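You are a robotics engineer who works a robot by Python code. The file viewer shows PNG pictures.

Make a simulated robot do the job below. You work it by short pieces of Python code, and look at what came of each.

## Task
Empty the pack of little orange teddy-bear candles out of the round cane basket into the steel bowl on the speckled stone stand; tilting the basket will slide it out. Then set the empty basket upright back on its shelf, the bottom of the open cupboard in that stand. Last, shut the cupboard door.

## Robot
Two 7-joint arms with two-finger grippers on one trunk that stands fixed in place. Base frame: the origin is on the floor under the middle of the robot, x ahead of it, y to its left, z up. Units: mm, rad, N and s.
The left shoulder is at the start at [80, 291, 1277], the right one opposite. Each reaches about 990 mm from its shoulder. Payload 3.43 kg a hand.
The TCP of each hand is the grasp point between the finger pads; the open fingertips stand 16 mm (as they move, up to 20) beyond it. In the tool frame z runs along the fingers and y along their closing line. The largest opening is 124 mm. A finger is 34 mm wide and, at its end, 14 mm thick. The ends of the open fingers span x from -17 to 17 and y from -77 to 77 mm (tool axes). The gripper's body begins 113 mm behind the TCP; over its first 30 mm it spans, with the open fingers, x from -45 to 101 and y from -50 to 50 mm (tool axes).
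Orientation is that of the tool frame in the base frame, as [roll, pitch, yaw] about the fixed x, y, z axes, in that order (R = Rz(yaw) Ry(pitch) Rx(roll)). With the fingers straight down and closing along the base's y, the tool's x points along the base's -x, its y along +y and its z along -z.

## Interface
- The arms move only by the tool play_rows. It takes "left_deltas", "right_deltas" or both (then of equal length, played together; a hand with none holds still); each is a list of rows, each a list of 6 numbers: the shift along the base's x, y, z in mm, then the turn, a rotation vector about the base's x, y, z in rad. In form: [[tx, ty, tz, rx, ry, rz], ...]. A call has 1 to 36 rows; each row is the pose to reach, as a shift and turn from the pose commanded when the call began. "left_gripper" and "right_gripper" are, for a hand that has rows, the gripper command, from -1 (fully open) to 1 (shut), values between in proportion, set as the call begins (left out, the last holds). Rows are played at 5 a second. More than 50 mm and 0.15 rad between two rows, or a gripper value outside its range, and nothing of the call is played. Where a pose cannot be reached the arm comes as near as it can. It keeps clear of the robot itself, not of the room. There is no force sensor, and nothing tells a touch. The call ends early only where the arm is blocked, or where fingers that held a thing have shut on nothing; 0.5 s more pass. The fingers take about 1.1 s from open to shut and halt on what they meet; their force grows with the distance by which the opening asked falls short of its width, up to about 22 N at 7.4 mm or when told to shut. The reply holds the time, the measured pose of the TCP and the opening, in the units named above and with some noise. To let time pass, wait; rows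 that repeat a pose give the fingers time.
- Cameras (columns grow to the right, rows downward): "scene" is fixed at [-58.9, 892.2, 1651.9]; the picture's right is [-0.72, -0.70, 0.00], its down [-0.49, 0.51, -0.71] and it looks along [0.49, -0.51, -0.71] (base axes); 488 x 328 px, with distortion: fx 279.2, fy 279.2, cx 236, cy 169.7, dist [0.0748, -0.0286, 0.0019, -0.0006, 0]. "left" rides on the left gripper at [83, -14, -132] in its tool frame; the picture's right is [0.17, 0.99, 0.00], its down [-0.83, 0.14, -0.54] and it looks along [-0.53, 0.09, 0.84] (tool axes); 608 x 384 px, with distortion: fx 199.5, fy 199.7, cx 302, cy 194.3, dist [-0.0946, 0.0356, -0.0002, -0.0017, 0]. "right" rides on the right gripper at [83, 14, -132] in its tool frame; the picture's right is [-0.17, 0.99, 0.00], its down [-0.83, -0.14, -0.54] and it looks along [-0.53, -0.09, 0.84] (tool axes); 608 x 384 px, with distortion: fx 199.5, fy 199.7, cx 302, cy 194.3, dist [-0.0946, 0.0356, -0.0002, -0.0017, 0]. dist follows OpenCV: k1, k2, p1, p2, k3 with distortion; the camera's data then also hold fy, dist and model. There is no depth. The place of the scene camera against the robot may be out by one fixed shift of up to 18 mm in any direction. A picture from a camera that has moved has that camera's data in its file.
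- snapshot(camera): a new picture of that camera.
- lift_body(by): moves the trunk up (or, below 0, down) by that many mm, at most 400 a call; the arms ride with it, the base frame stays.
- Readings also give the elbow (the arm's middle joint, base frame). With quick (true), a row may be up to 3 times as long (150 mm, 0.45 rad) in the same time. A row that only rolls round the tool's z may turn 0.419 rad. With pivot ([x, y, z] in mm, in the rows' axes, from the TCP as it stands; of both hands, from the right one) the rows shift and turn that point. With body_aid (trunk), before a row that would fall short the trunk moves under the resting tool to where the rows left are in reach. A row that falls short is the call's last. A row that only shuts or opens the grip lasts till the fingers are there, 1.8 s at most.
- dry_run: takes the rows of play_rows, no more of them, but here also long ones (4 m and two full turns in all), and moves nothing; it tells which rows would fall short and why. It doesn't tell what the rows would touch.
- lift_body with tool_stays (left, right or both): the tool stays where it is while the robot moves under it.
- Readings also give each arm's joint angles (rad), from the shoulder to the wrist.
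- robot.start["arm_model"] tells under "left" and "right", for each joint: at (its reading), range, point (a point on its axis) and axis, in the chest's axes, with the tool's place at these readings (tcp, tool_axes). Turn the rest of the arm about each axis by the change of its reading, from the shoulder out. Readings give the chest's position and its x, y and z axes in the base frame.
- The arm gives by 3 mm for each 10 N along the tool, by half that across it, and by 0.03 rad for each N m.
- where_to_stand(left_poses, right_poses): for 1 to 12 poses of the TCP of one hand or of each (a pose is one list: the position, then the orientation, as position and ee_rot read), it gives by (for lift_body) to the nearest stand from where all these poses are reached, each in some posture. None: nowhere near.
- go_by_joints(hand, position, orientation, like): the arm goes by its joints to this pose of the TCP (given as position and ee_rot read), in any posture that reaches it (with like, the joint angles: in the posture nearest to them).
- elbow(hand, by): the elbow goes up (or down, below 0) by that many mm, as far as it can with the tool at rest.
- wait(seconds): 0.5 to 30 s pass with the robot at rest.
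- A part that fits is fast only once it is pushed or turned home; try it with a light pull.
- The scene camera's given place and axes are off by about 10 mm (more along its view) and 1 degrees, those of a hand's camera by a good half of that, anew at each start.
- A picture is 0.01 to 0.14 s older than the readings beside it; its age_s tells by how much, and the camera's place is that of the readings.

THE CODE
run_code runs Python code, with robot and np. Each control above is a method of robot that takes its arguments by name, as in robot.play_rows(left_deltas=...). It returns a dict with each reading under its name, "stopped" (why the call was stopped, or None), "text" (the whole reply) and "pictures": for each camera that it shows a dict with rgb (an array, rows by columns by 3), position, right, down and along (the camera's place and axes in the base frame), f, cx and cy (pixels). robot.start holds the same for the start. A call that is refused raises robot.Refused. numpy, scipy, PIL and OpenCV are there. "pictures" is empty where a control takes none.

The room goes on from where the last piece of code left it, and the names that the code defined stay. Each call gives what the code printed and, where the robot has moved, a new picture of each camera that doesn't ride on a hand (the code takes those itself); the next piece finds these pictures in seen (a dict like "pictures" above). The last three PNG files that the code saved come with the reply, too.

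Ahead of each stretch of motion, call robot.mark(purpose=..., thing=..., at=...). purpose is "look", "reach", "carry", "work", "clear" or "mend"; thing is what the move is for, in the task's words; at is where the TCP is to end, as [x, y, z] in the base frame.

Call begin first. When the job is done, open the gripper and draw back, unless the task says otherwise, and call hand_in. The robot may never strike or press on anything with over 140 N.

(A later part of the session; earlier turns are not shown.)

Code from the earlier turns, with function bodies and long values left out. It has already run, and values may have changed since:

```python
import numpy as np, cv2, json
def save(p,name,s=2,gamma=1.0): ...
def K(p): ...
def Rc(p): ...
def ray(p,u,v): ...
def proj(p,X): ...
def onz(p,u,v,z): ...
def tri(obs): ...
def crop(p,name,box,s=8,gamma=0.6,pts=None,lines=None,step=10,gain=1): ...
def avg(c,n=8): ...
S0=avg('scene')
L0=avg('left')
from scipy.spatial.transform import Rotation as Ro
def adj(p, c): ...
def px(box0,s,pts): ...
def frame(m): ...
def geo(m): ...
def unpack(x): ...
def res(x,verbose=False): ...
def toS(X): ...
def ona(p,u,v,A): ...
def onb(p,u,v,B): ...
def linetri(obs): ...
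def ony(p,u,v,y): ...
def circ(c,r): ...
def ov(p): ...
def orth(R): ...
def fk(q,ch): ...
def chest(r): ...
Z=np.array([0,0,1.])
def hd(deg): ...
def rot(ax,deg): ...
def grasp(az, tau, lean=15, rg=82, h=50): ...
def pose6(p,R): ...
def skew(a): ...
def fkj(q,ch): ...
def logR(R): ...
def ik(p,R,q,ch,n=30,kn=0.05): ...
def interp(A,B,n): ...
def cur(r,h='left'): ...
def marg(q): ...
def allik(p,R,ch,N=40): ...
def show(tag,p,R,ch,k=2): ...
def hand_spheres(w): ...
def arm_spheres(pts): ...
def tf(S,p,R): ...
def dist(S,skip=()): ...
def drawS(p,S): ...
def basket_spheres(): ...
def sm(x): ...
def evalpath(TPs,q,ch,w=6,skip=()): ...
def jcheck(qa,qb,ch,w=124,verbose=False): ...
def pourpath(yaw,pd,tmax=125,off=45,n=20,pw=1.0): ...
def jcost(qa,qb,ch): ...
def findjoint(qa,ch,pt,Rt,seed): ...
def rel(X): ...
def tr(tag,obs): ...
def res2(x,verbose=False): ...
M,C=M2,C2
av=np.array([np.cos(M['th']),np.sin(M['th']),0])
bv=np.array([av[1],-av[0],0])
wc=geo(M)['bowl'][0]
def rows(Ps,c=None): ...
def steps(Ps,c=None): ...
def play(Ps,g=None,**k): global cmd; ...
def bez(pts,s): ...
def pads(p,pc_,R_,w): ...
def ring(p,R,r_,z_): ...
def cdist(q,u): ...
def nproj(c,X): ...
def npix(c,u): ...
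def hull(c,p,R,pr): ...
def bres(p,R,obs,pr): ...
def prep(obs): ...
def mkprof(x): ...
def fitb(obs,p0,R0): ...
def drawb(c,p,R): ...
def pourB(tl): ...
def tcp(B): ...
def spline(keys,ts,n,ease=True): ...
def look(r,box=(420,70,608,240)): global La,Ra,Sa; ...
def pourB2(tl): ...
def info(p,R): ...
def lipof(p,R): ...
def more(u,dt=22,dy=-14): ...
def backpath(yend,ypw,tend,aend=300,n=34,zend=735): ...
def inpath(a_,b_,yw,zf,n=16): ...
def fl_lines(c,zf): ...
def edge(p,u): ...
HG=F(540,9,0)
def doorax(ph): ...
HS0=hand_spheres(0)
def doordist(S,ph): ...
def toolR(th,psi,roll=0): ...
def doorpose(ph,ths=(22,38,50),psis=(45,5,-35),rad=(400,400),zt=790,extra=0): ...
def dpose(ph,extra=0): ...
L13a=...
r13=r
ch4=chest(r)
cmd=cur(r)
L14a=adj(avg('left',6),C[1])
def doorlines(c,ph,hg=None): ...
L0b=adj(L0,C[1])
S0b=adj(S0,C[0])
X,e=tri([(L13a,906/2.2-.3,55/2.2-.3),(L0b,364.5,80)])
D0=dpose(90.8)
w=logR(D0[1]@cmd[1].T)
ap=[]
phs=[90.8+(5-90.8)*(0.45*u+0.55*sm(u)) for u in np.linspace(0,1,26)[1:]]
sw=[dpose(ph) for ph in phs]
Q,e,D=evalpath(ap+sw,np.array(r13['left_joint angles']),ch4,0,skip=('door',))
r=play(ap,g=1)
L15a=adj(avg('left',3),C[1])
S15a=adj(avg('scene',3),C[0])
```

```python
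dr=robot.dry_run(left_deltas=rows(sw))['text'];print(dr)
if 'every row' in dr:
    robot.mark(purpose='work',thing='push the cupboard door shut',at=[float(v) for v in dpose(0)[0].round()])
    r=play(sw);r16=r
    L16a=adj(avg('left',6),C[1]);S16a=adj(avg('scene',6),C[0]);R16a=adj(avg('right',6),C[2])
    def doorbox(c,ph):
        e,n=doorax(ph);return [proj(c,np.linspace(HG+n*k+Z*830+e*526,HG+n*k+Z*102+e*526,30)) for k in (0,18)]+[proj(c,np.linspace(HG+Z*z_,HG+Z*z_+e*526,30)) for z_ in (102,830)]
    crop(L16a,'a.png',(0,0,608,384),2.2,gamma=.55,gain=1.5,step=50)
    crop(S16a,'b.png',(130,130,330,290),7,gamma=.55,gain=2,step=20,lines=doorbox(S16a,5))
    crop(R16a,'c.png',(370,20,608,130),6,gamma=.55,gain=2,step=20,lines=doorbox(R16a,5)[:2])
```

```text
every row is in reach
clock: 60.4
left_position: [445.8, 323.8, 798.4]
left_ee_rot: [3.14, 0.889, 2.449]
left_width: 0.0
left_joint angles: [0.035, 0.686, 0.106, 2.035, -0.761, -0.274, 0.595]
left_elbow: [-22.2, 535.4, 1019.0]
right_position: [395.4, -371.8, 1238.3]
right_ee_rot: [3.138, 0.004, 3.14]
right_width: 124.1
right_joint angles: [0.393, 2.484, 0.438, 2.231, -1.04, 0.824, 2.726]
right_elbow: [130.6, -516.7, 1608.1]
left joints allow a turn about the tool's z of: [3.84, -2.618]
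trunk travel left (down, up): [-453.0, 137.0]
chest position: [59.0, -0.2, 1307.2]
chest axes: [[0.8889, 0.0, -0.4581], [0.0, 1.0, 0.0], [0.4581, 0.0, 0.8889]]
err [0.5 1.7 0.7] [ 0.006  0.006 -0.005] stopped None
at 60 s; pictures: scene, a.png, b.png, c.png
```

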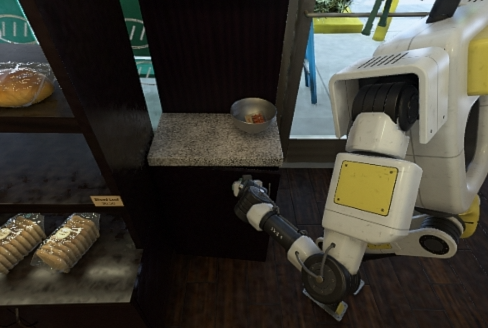

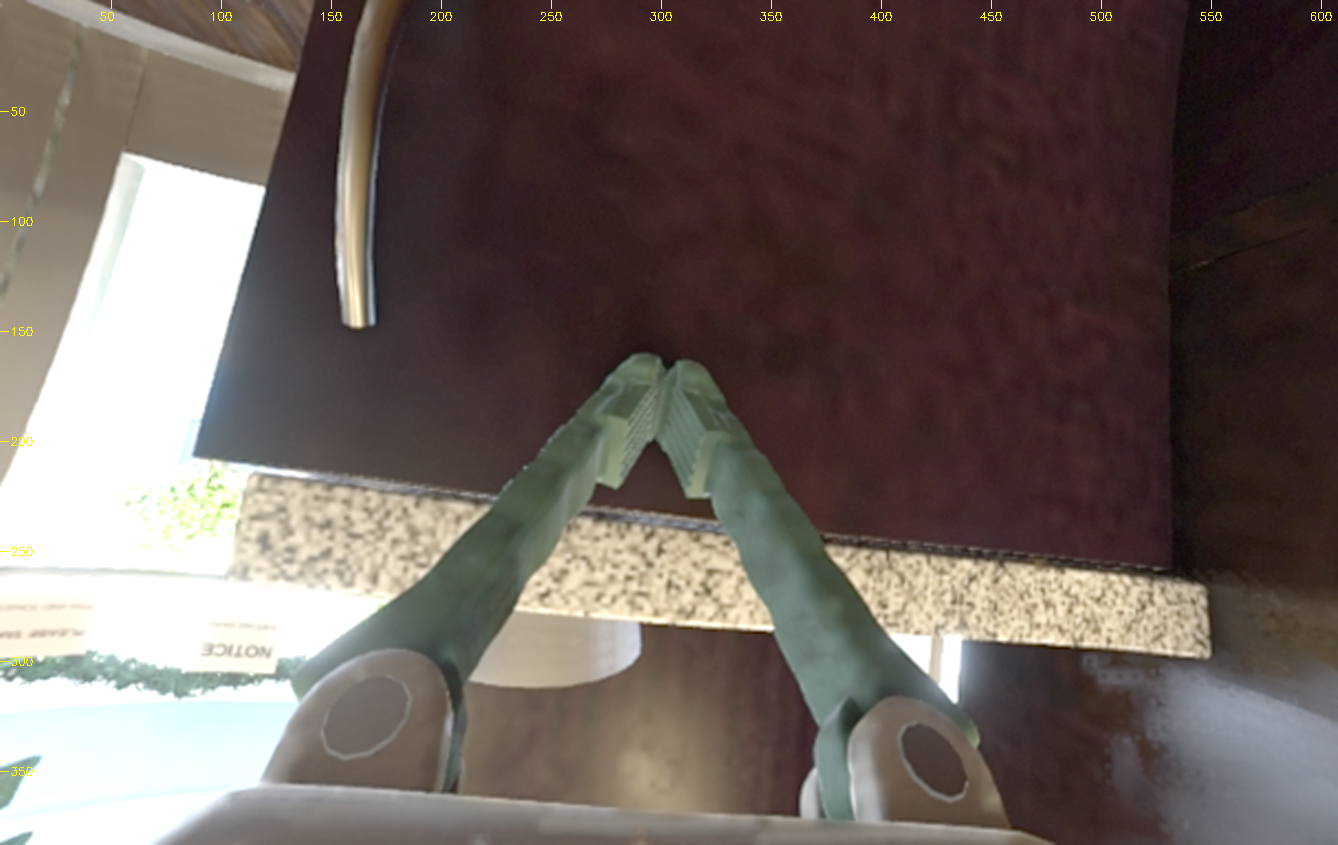

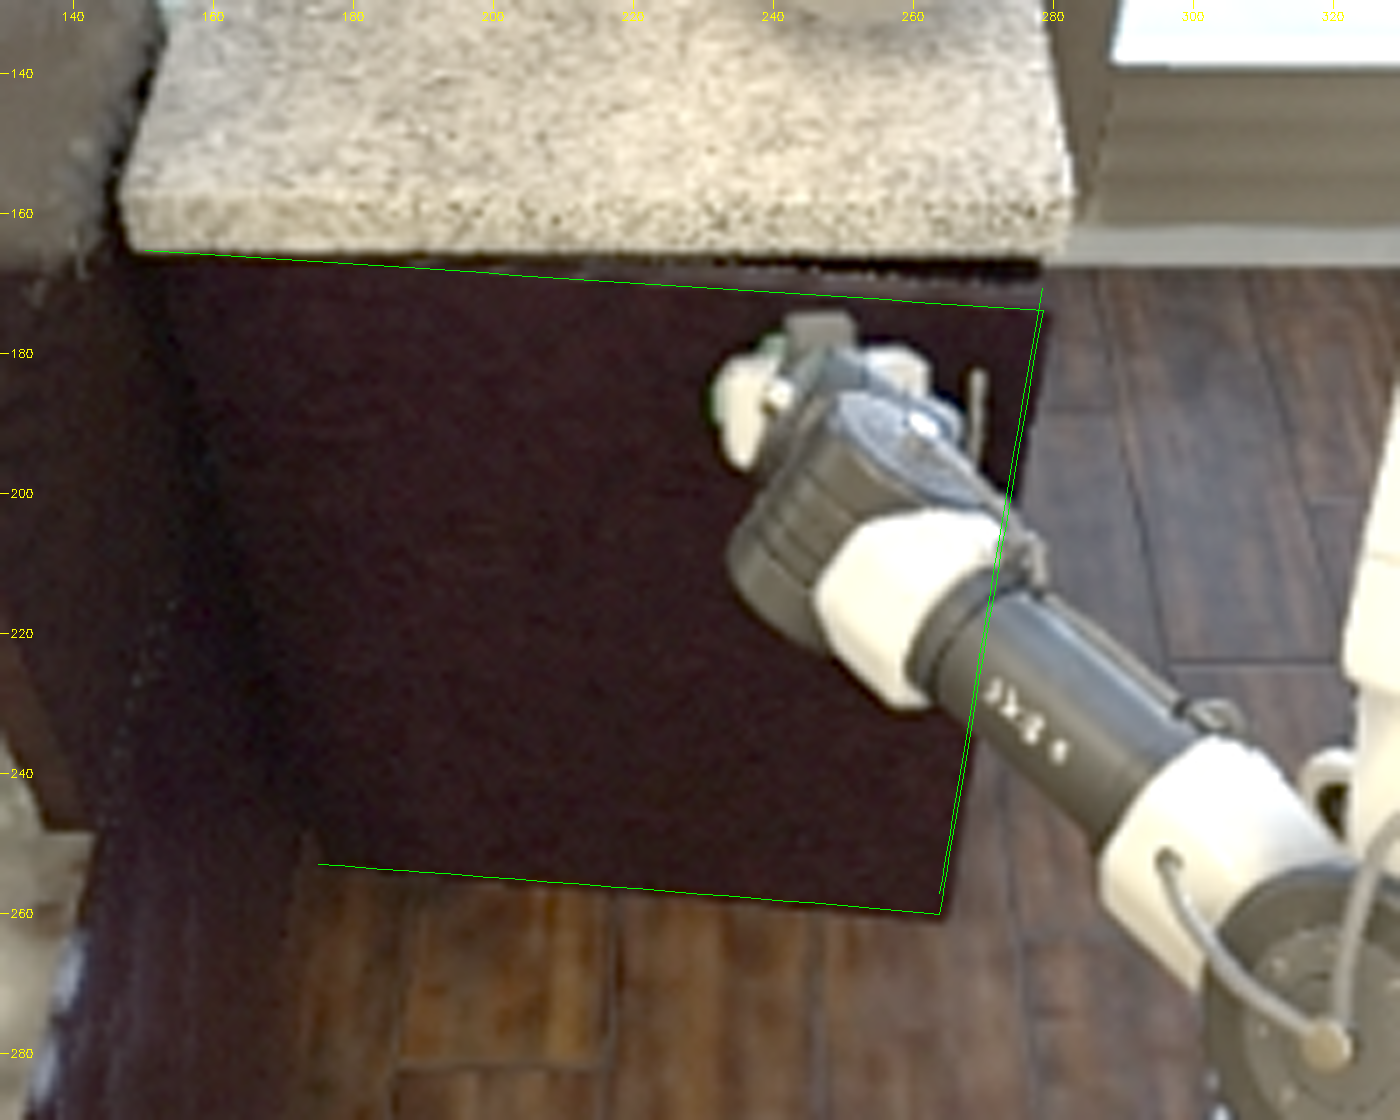

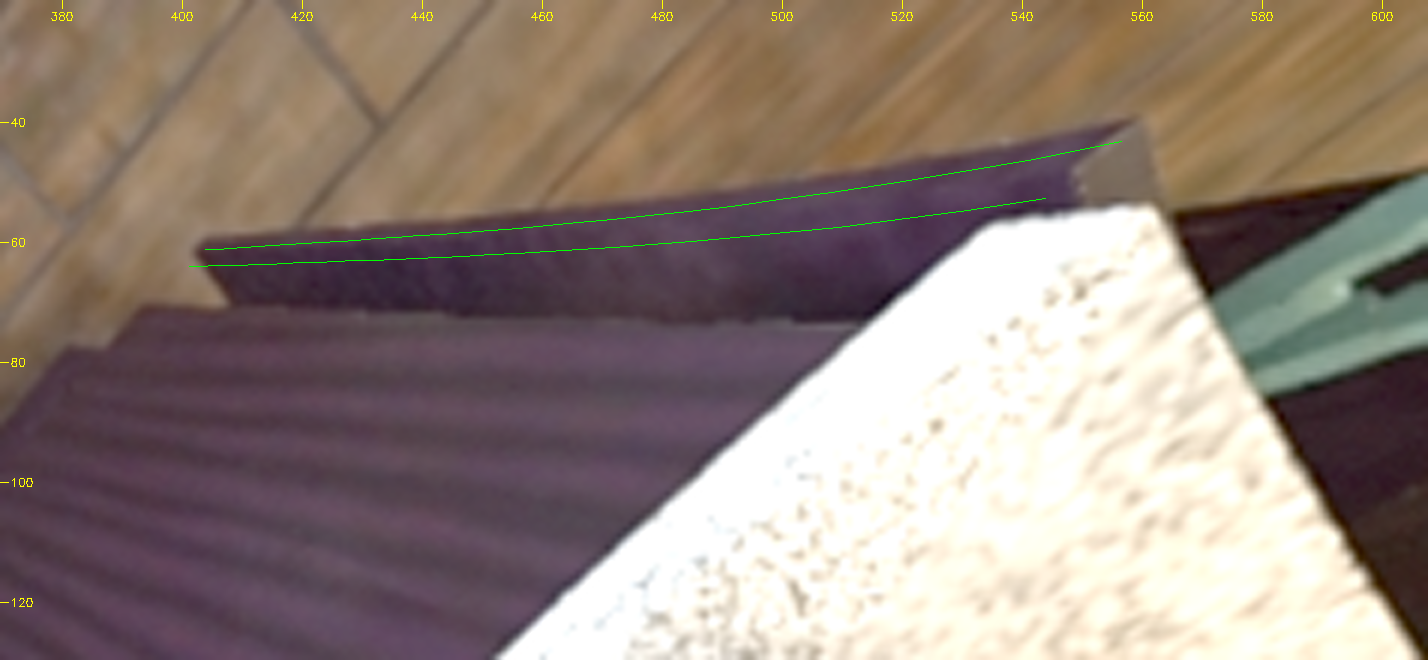

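```python
def T3_(l,s_,r_):
    ob=[]
    if l: ob.append((L16a,*px((0,0),2.2,[l])[0]))
    if s_: ob.append((S16a,*px((130,130),7,[s_])[0]))
    if r_: ob.append((R16a,*px((370,20),6,[r_])[0]))
    X,e=tri(ob);return toS(X),e
print('door top outer',T3_((193,457),(1050,311),(1140,118)))
print('slab bottom FR',T3_((251,473),(1062,256),(988,225)))
print('slab top FR',T3_((228,579),(1075,198),(1152,203)))
for nm,u in (('door outer',(1140,118)),('door inner',(1070,173)),('carcass',(860,322)),('carcass low',(145,306)),('door low',(205,240))): print(nm,toS(ona(R16a,*px((370,20),6,[u])[0],8)))
print('hinge end',toS(ona(L16a,*px((0,0),2.2,[(1173,570)])[0],536)),toS(ona(L16a,*px((0,0),2.2,[(1209,585)])[0],542.5)),'tcp',toS(cur(r16)[0]),toS(cmd[0]))
```

```text
door top outer (array([ 11.805, -40.18 , 831.8  ]), [0.7, 0.9, 0.3])
slab bottom FR (array([  1.582,  -0.362, 838.   ]), [1.0, 0.1, 0.9])
slab top FR (array([  0.805,   0.982, 882.8  ]), [2.0, 1.2, 1.4])
door outer [  8.    -37.259 836.413]
door inner [  8.    -21.805 835.723]
carcass [  8.     28.265 823.084]
carcass low [ 8.    26.609 97.22 ]
door low [  8.    -39.767 109.304]
hinge end [536.      8.41  833.689] [542.5    -3.07  839.244] tcp [163.825 -51.041 798.4  ] [162.303 -50.215 797.716]
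at 60 s; pictures: none, as the robot has not moved
```

```python
fin=[(cmd[0]+(bv*38-Z*3)*s,cmd[1]) for s in (0.2,0.45,0.68,0.84,0.94,1.0)]
r=play(fin);r17=r
L17a=adj(avg('left',6),C[1]);S17a=adj(avg('scene',6),C[0]);R17a=adj(avg('right',8),C[2])
crop(L17a,'a.png',(0,0,608,384),2.2,gamma=.55,gain=1.5,step=50)
crop(S17a,'b.png',(130,130,330,290),7,gamma=.55,gain=2,step=20)
crop(R17a,'c.png',(370,20,608,130),6,gamma=.55,gain=2,step=20)
```

```text
clock: 61.9
left_position: [474.0, 293.8, 796.3]
left_ee_rot: [3.14, 0.887, 2.45]
left_width: 0.0
left_joint angles: [0.15, 0.644, 0.017, 2.005, -0.768, -0.353, 0.602]
left_elbow: [8.4, 522.1, 997.4]
right_position: [395.4, -371.8, 1238.2]
right_ee_rot: [3.138, 0.004, 3.14]
right_width: 124.1
right_joint angles: [0.393, 2.484, 0.438, 2.231, -1.04, 0.824, 2.726]
right_elbow: [130.6, -516.7, 1608.1]
left joints allow a turn about the tool's z of: [3.84, -2.618]
trunk travel left (down, up): [-453.0, 137.0]
chest position: [59.0, -0.2, 1307.2]
chest axes: [[0.8889, 0.0, -0.4581], [0.0, 1.0, 0.0], [0.4581, 0.0, 0.8889]]
err [ 1.8 -1.5  1.6] [ 0.007  0.007 -0.004] stopped None
at 62 s; pictures: scene, a.png, b.png, c.png
```

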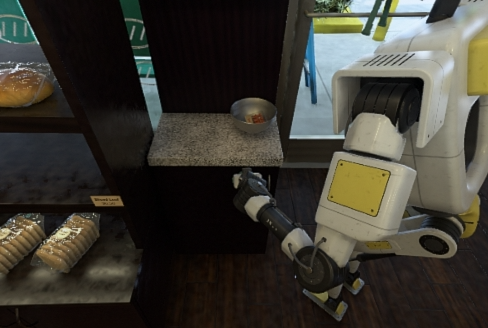

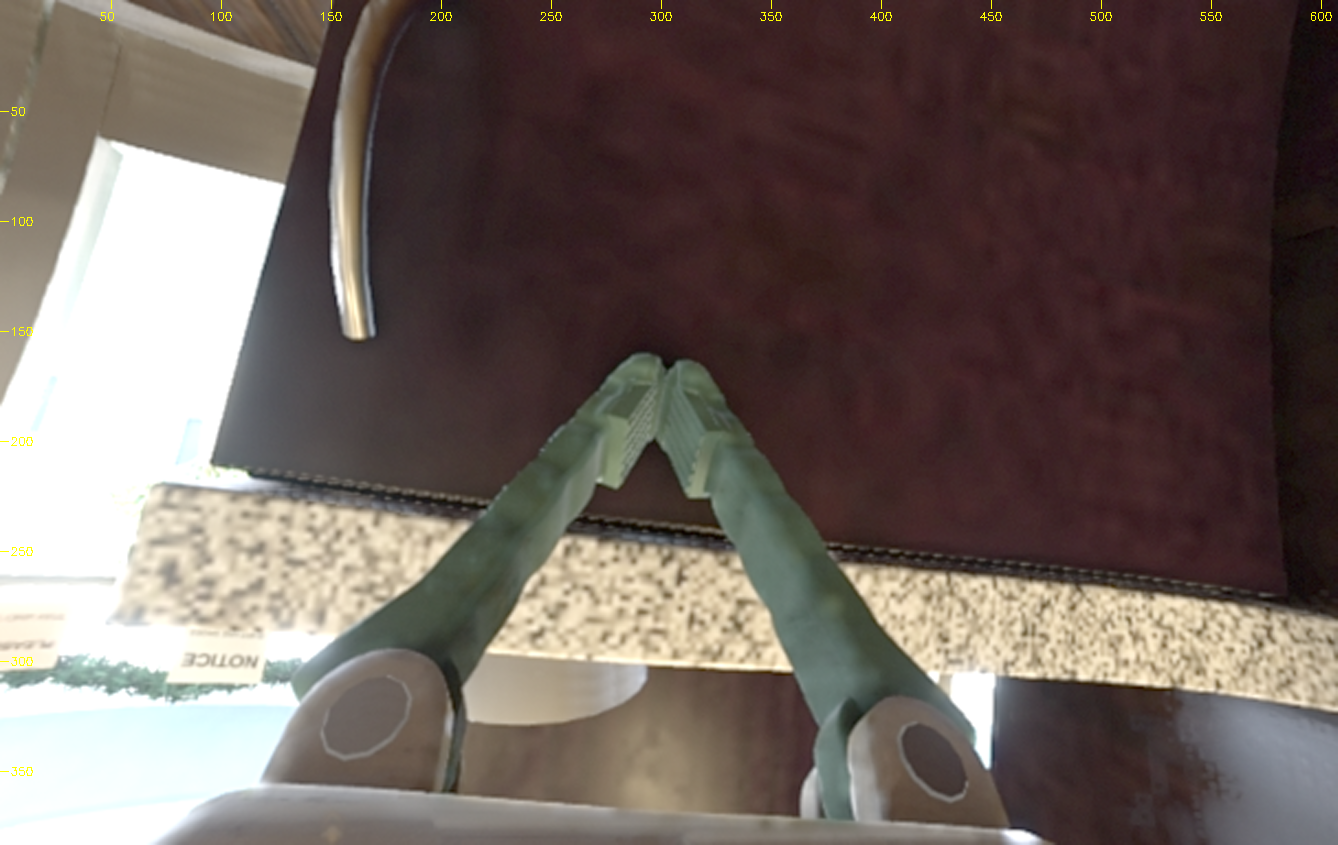

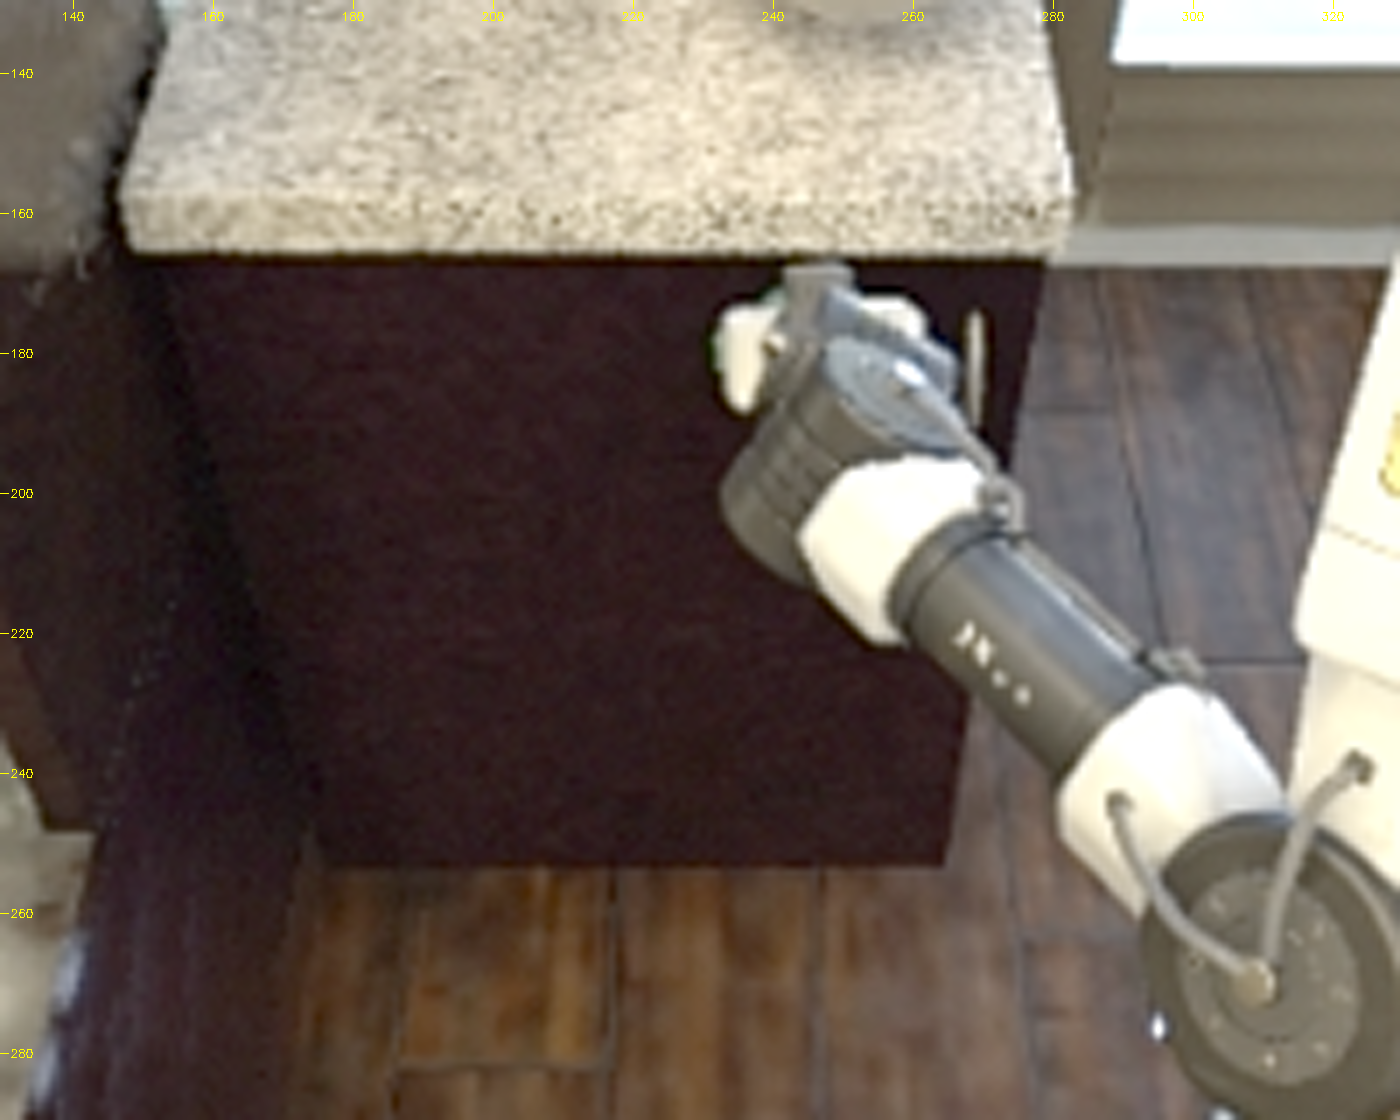

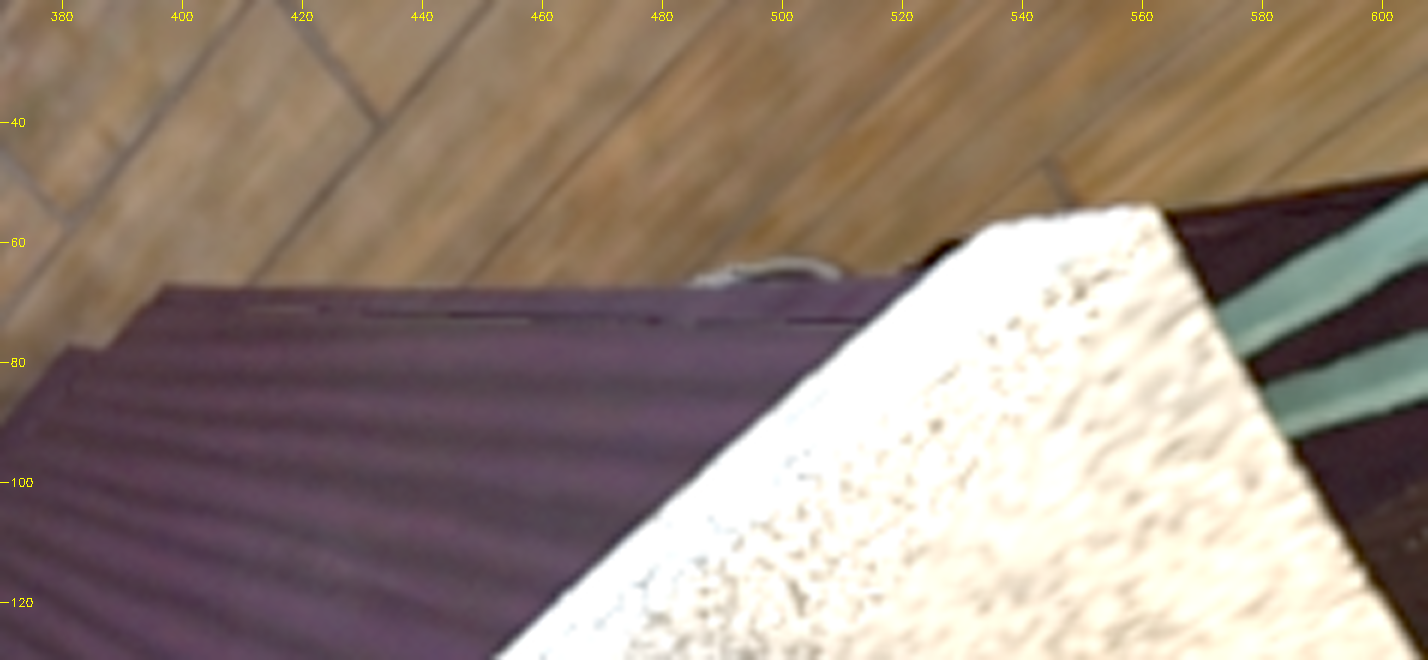

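```python
print('door outer',toS(ona(R17a,*px((370,20),6,[(900,272)])[0],8)),'seam',toS(ona(R17a,*px((370,20),6,[(840,321)])[0],8)))
END=cmd[0]-bv*130+av*70+Z*30
bk=[(bez([cmd[0],cmd[0]-bv*70,END],s),cmd[1]) for s in (0.12,0.3,0.5,0.7,0.86,0.96,1)]
dr=robot.dry_run(left_deltas=rows(bk))['text'];print(dr,steps(bk))
if 'every row' in dr:
    robot.mark(purpose='clear',thing='cupboard door',at=[float(v) for v in END.round()])
    r=play(bk,g=-1)
    L18a=adj(avg('left',4),C[1]);S18a=adj(avg('scene',8),C[0]);R18a=adj(avg('right',8),C[2])
    crop(L18a,'a.png',(0,0,608,384),2,gamma=.55,gain=1.5,step=50)
    crop(S18a,'b.png',(0,60,330,328),4.4,gamma=.6,gain=1.4,step=20,lines=[proj(S18a,circ(wc,99.6))])
    crop(R18a,'c.png',(370,20,608,230),6,gamma=.6,gain=1.4,step=20,lines=[proj(R18a,circ(wc,99.6))])
```

```text
door outer [  8.      8.711 815.701] seam [  8.     27.702 814.123]
every row is in reach (np.float64(31.5), np.float64(0.0))
clock: 63.7
left_position: [430.5, 438.0, 826.4]
left_ee_rot: [3.141, 0.896, 2.449]
left_width: 123.6
left_joint angles: [-0.122, 0.848, 0.353, 1.932, -0.813, 0.014, 0.628]
left_elbow: [-36.6, 586.9, 1072.3]
right_position: [395.3, -371.8, 1238.3]
right_ee_rot: [3.137, 0.004, 3.14]
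right_width: 124.1
right_joint angles: [0.393, 2.482, 0.438, 2.231, -1.04, 0.824, 2.726]
right_elbow: [130.6, -516.7, 1608.1]
left joints allow a turn about the tool's z of: [3.84, -2.443]
trunk travel left (down, up): [-453.0, 137.0]
chest position: [58.9, -0.2, 1307.2]
chest axes: [[0.8889, 0.0, -0.458], [0.0, 1.0, 0.0], [0.458, 0.0, 0.8889]]
err [0.7 1.3 1.7] [ 0.001  0.001 -0.006] stopped None
at 64 s; pictures: scene, a.png, b.png, c.png
```

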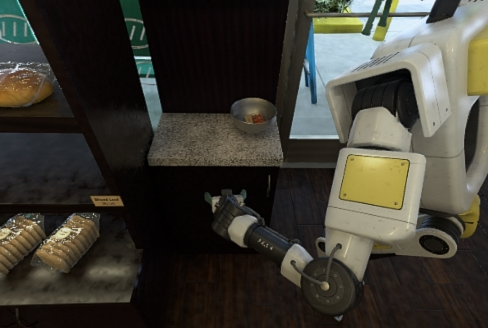

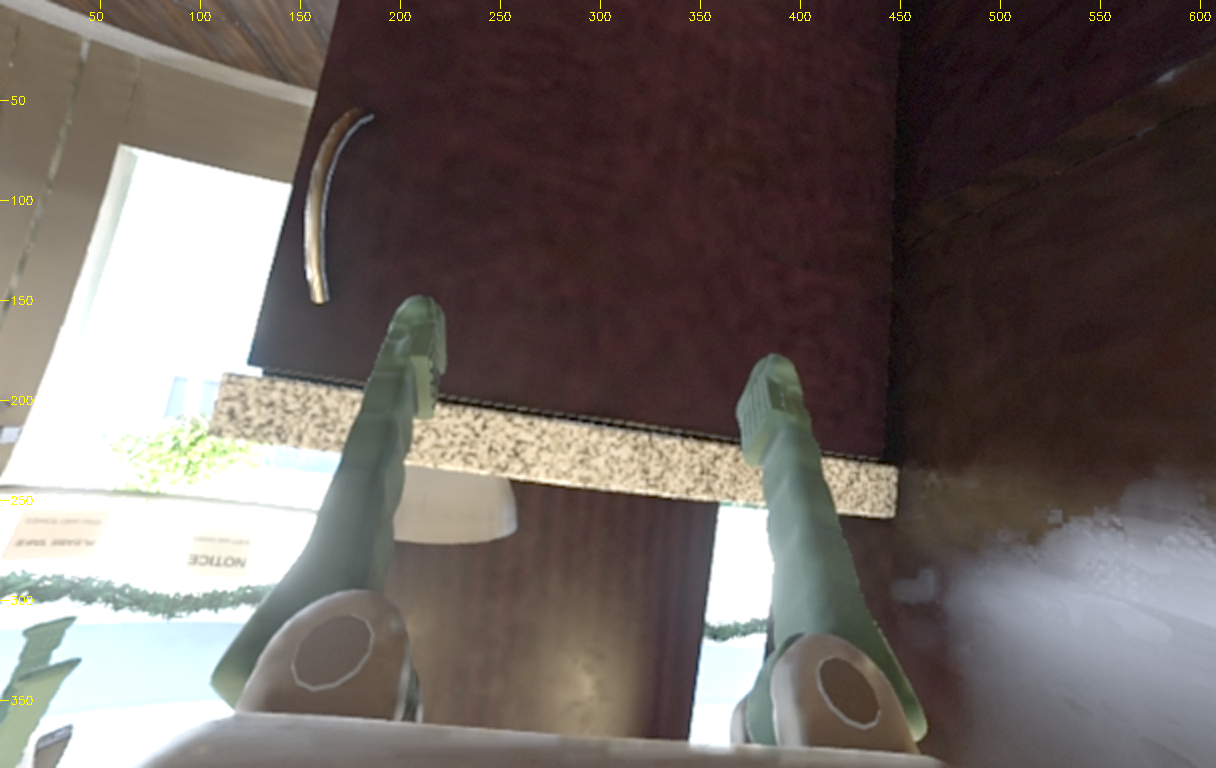

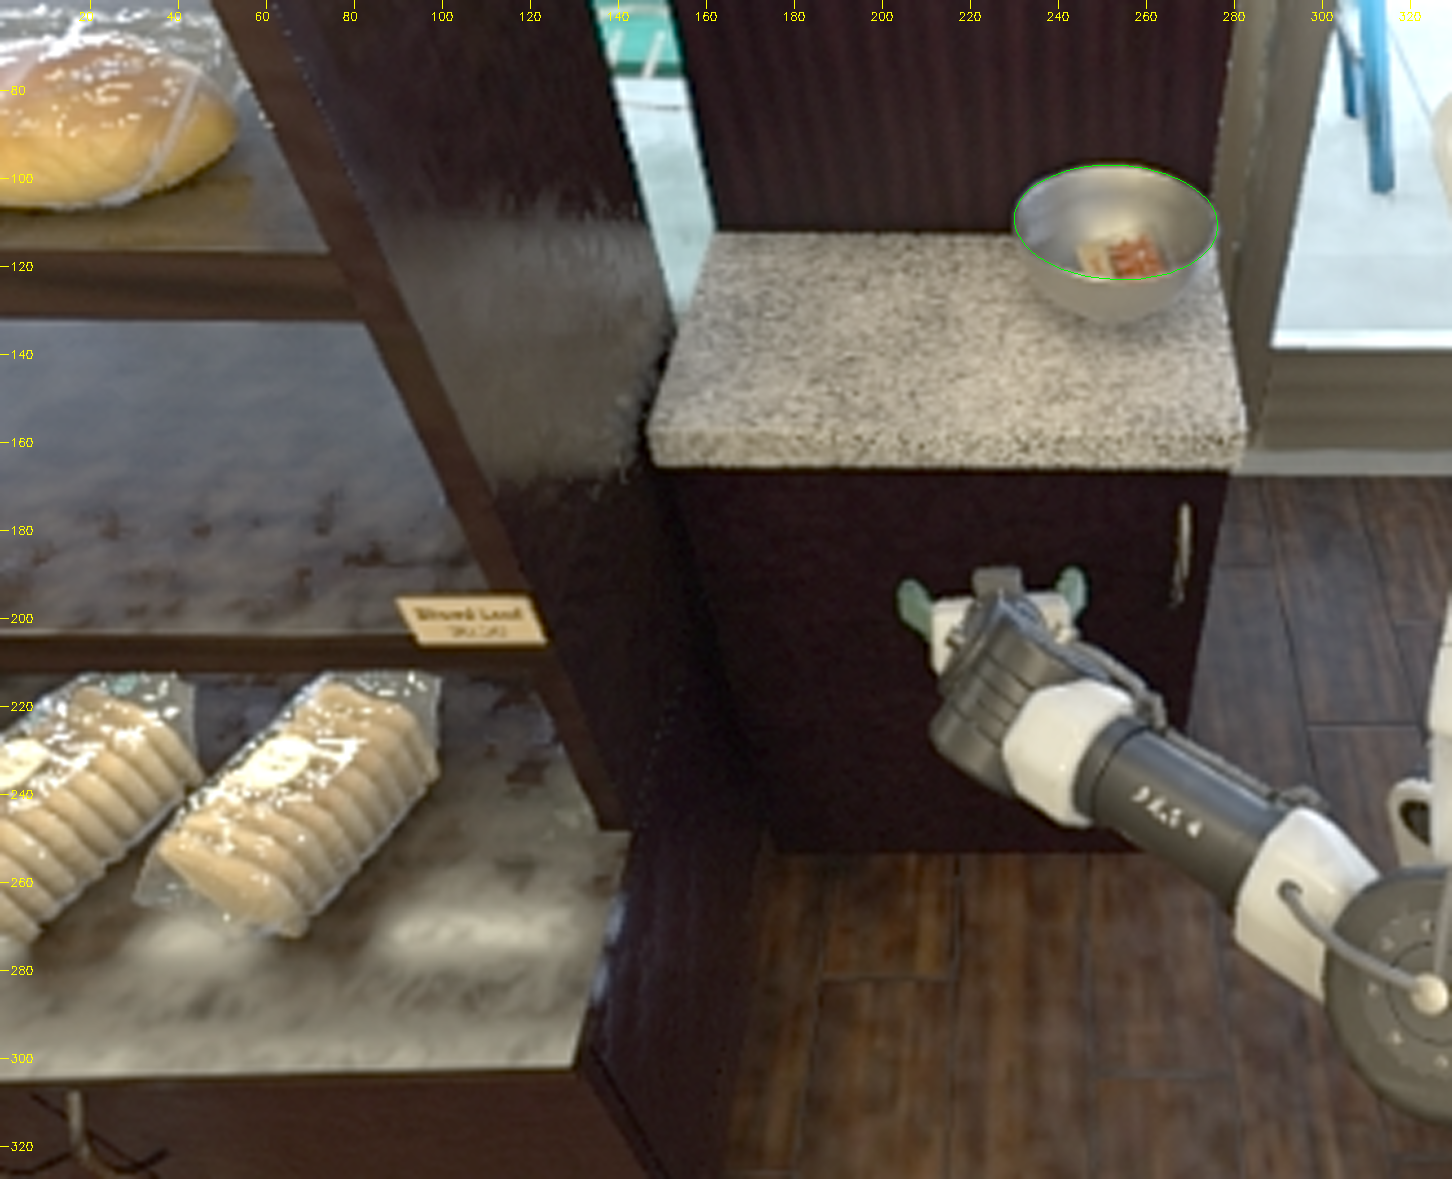

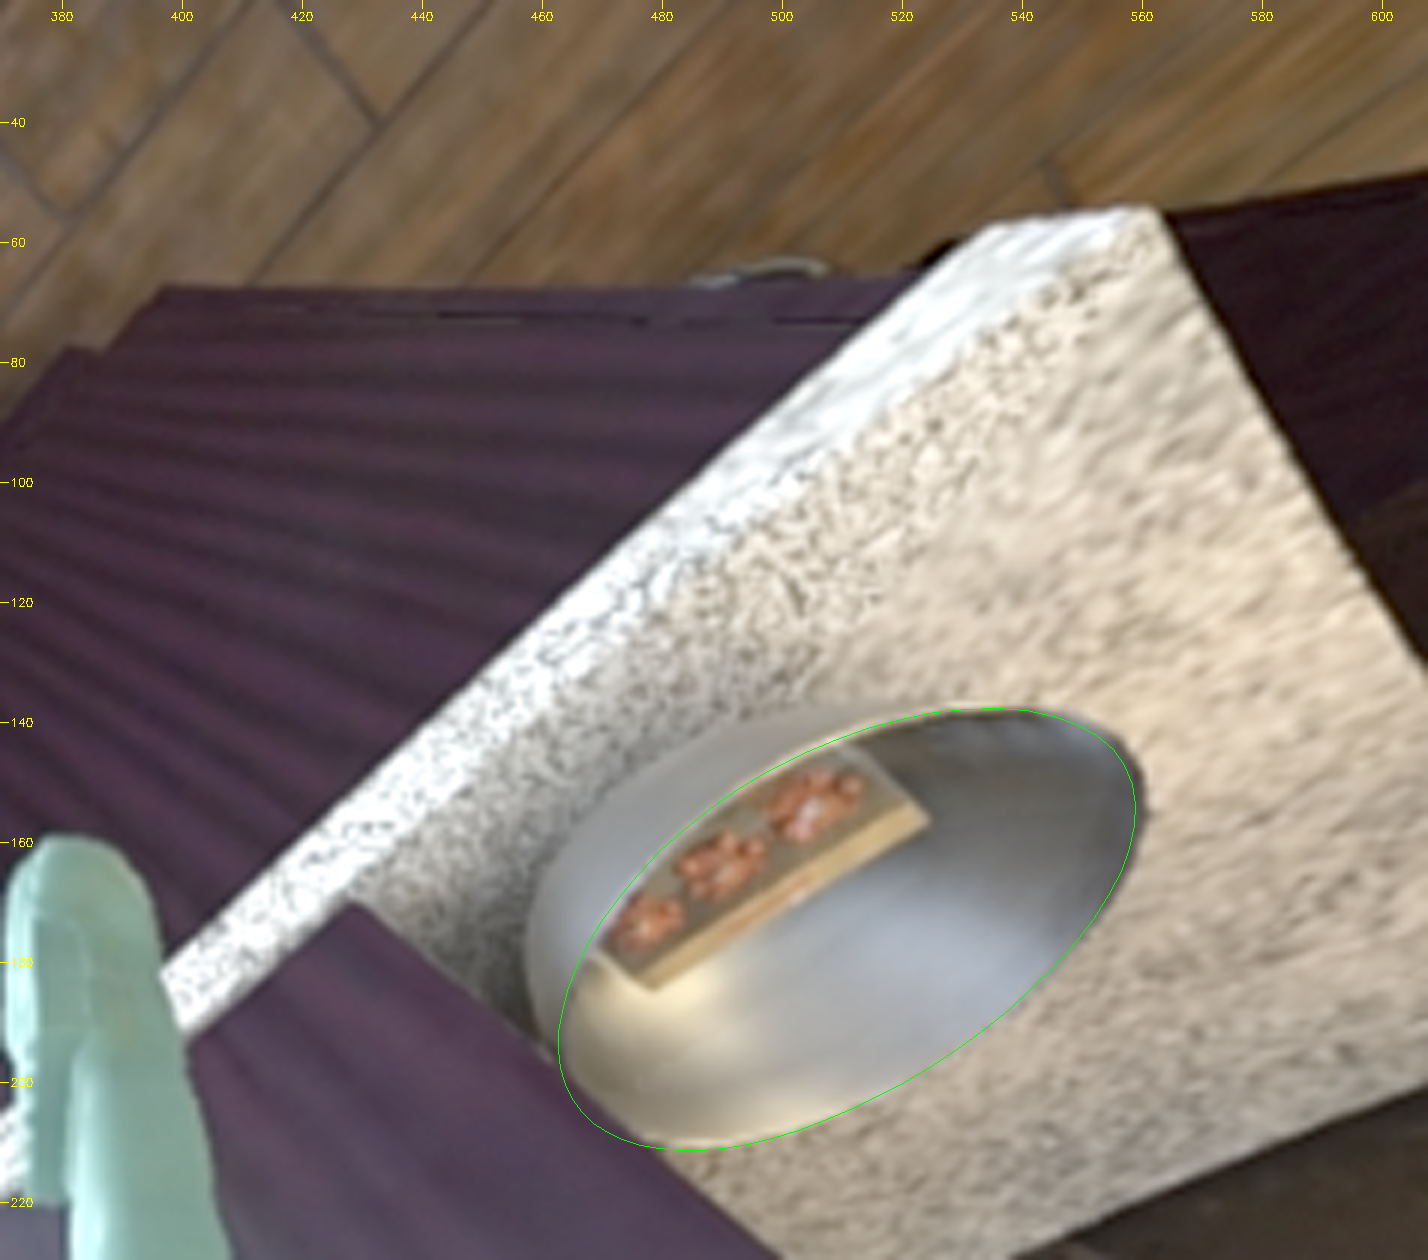

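Request:
hand_in()

```text
Handed in.
```

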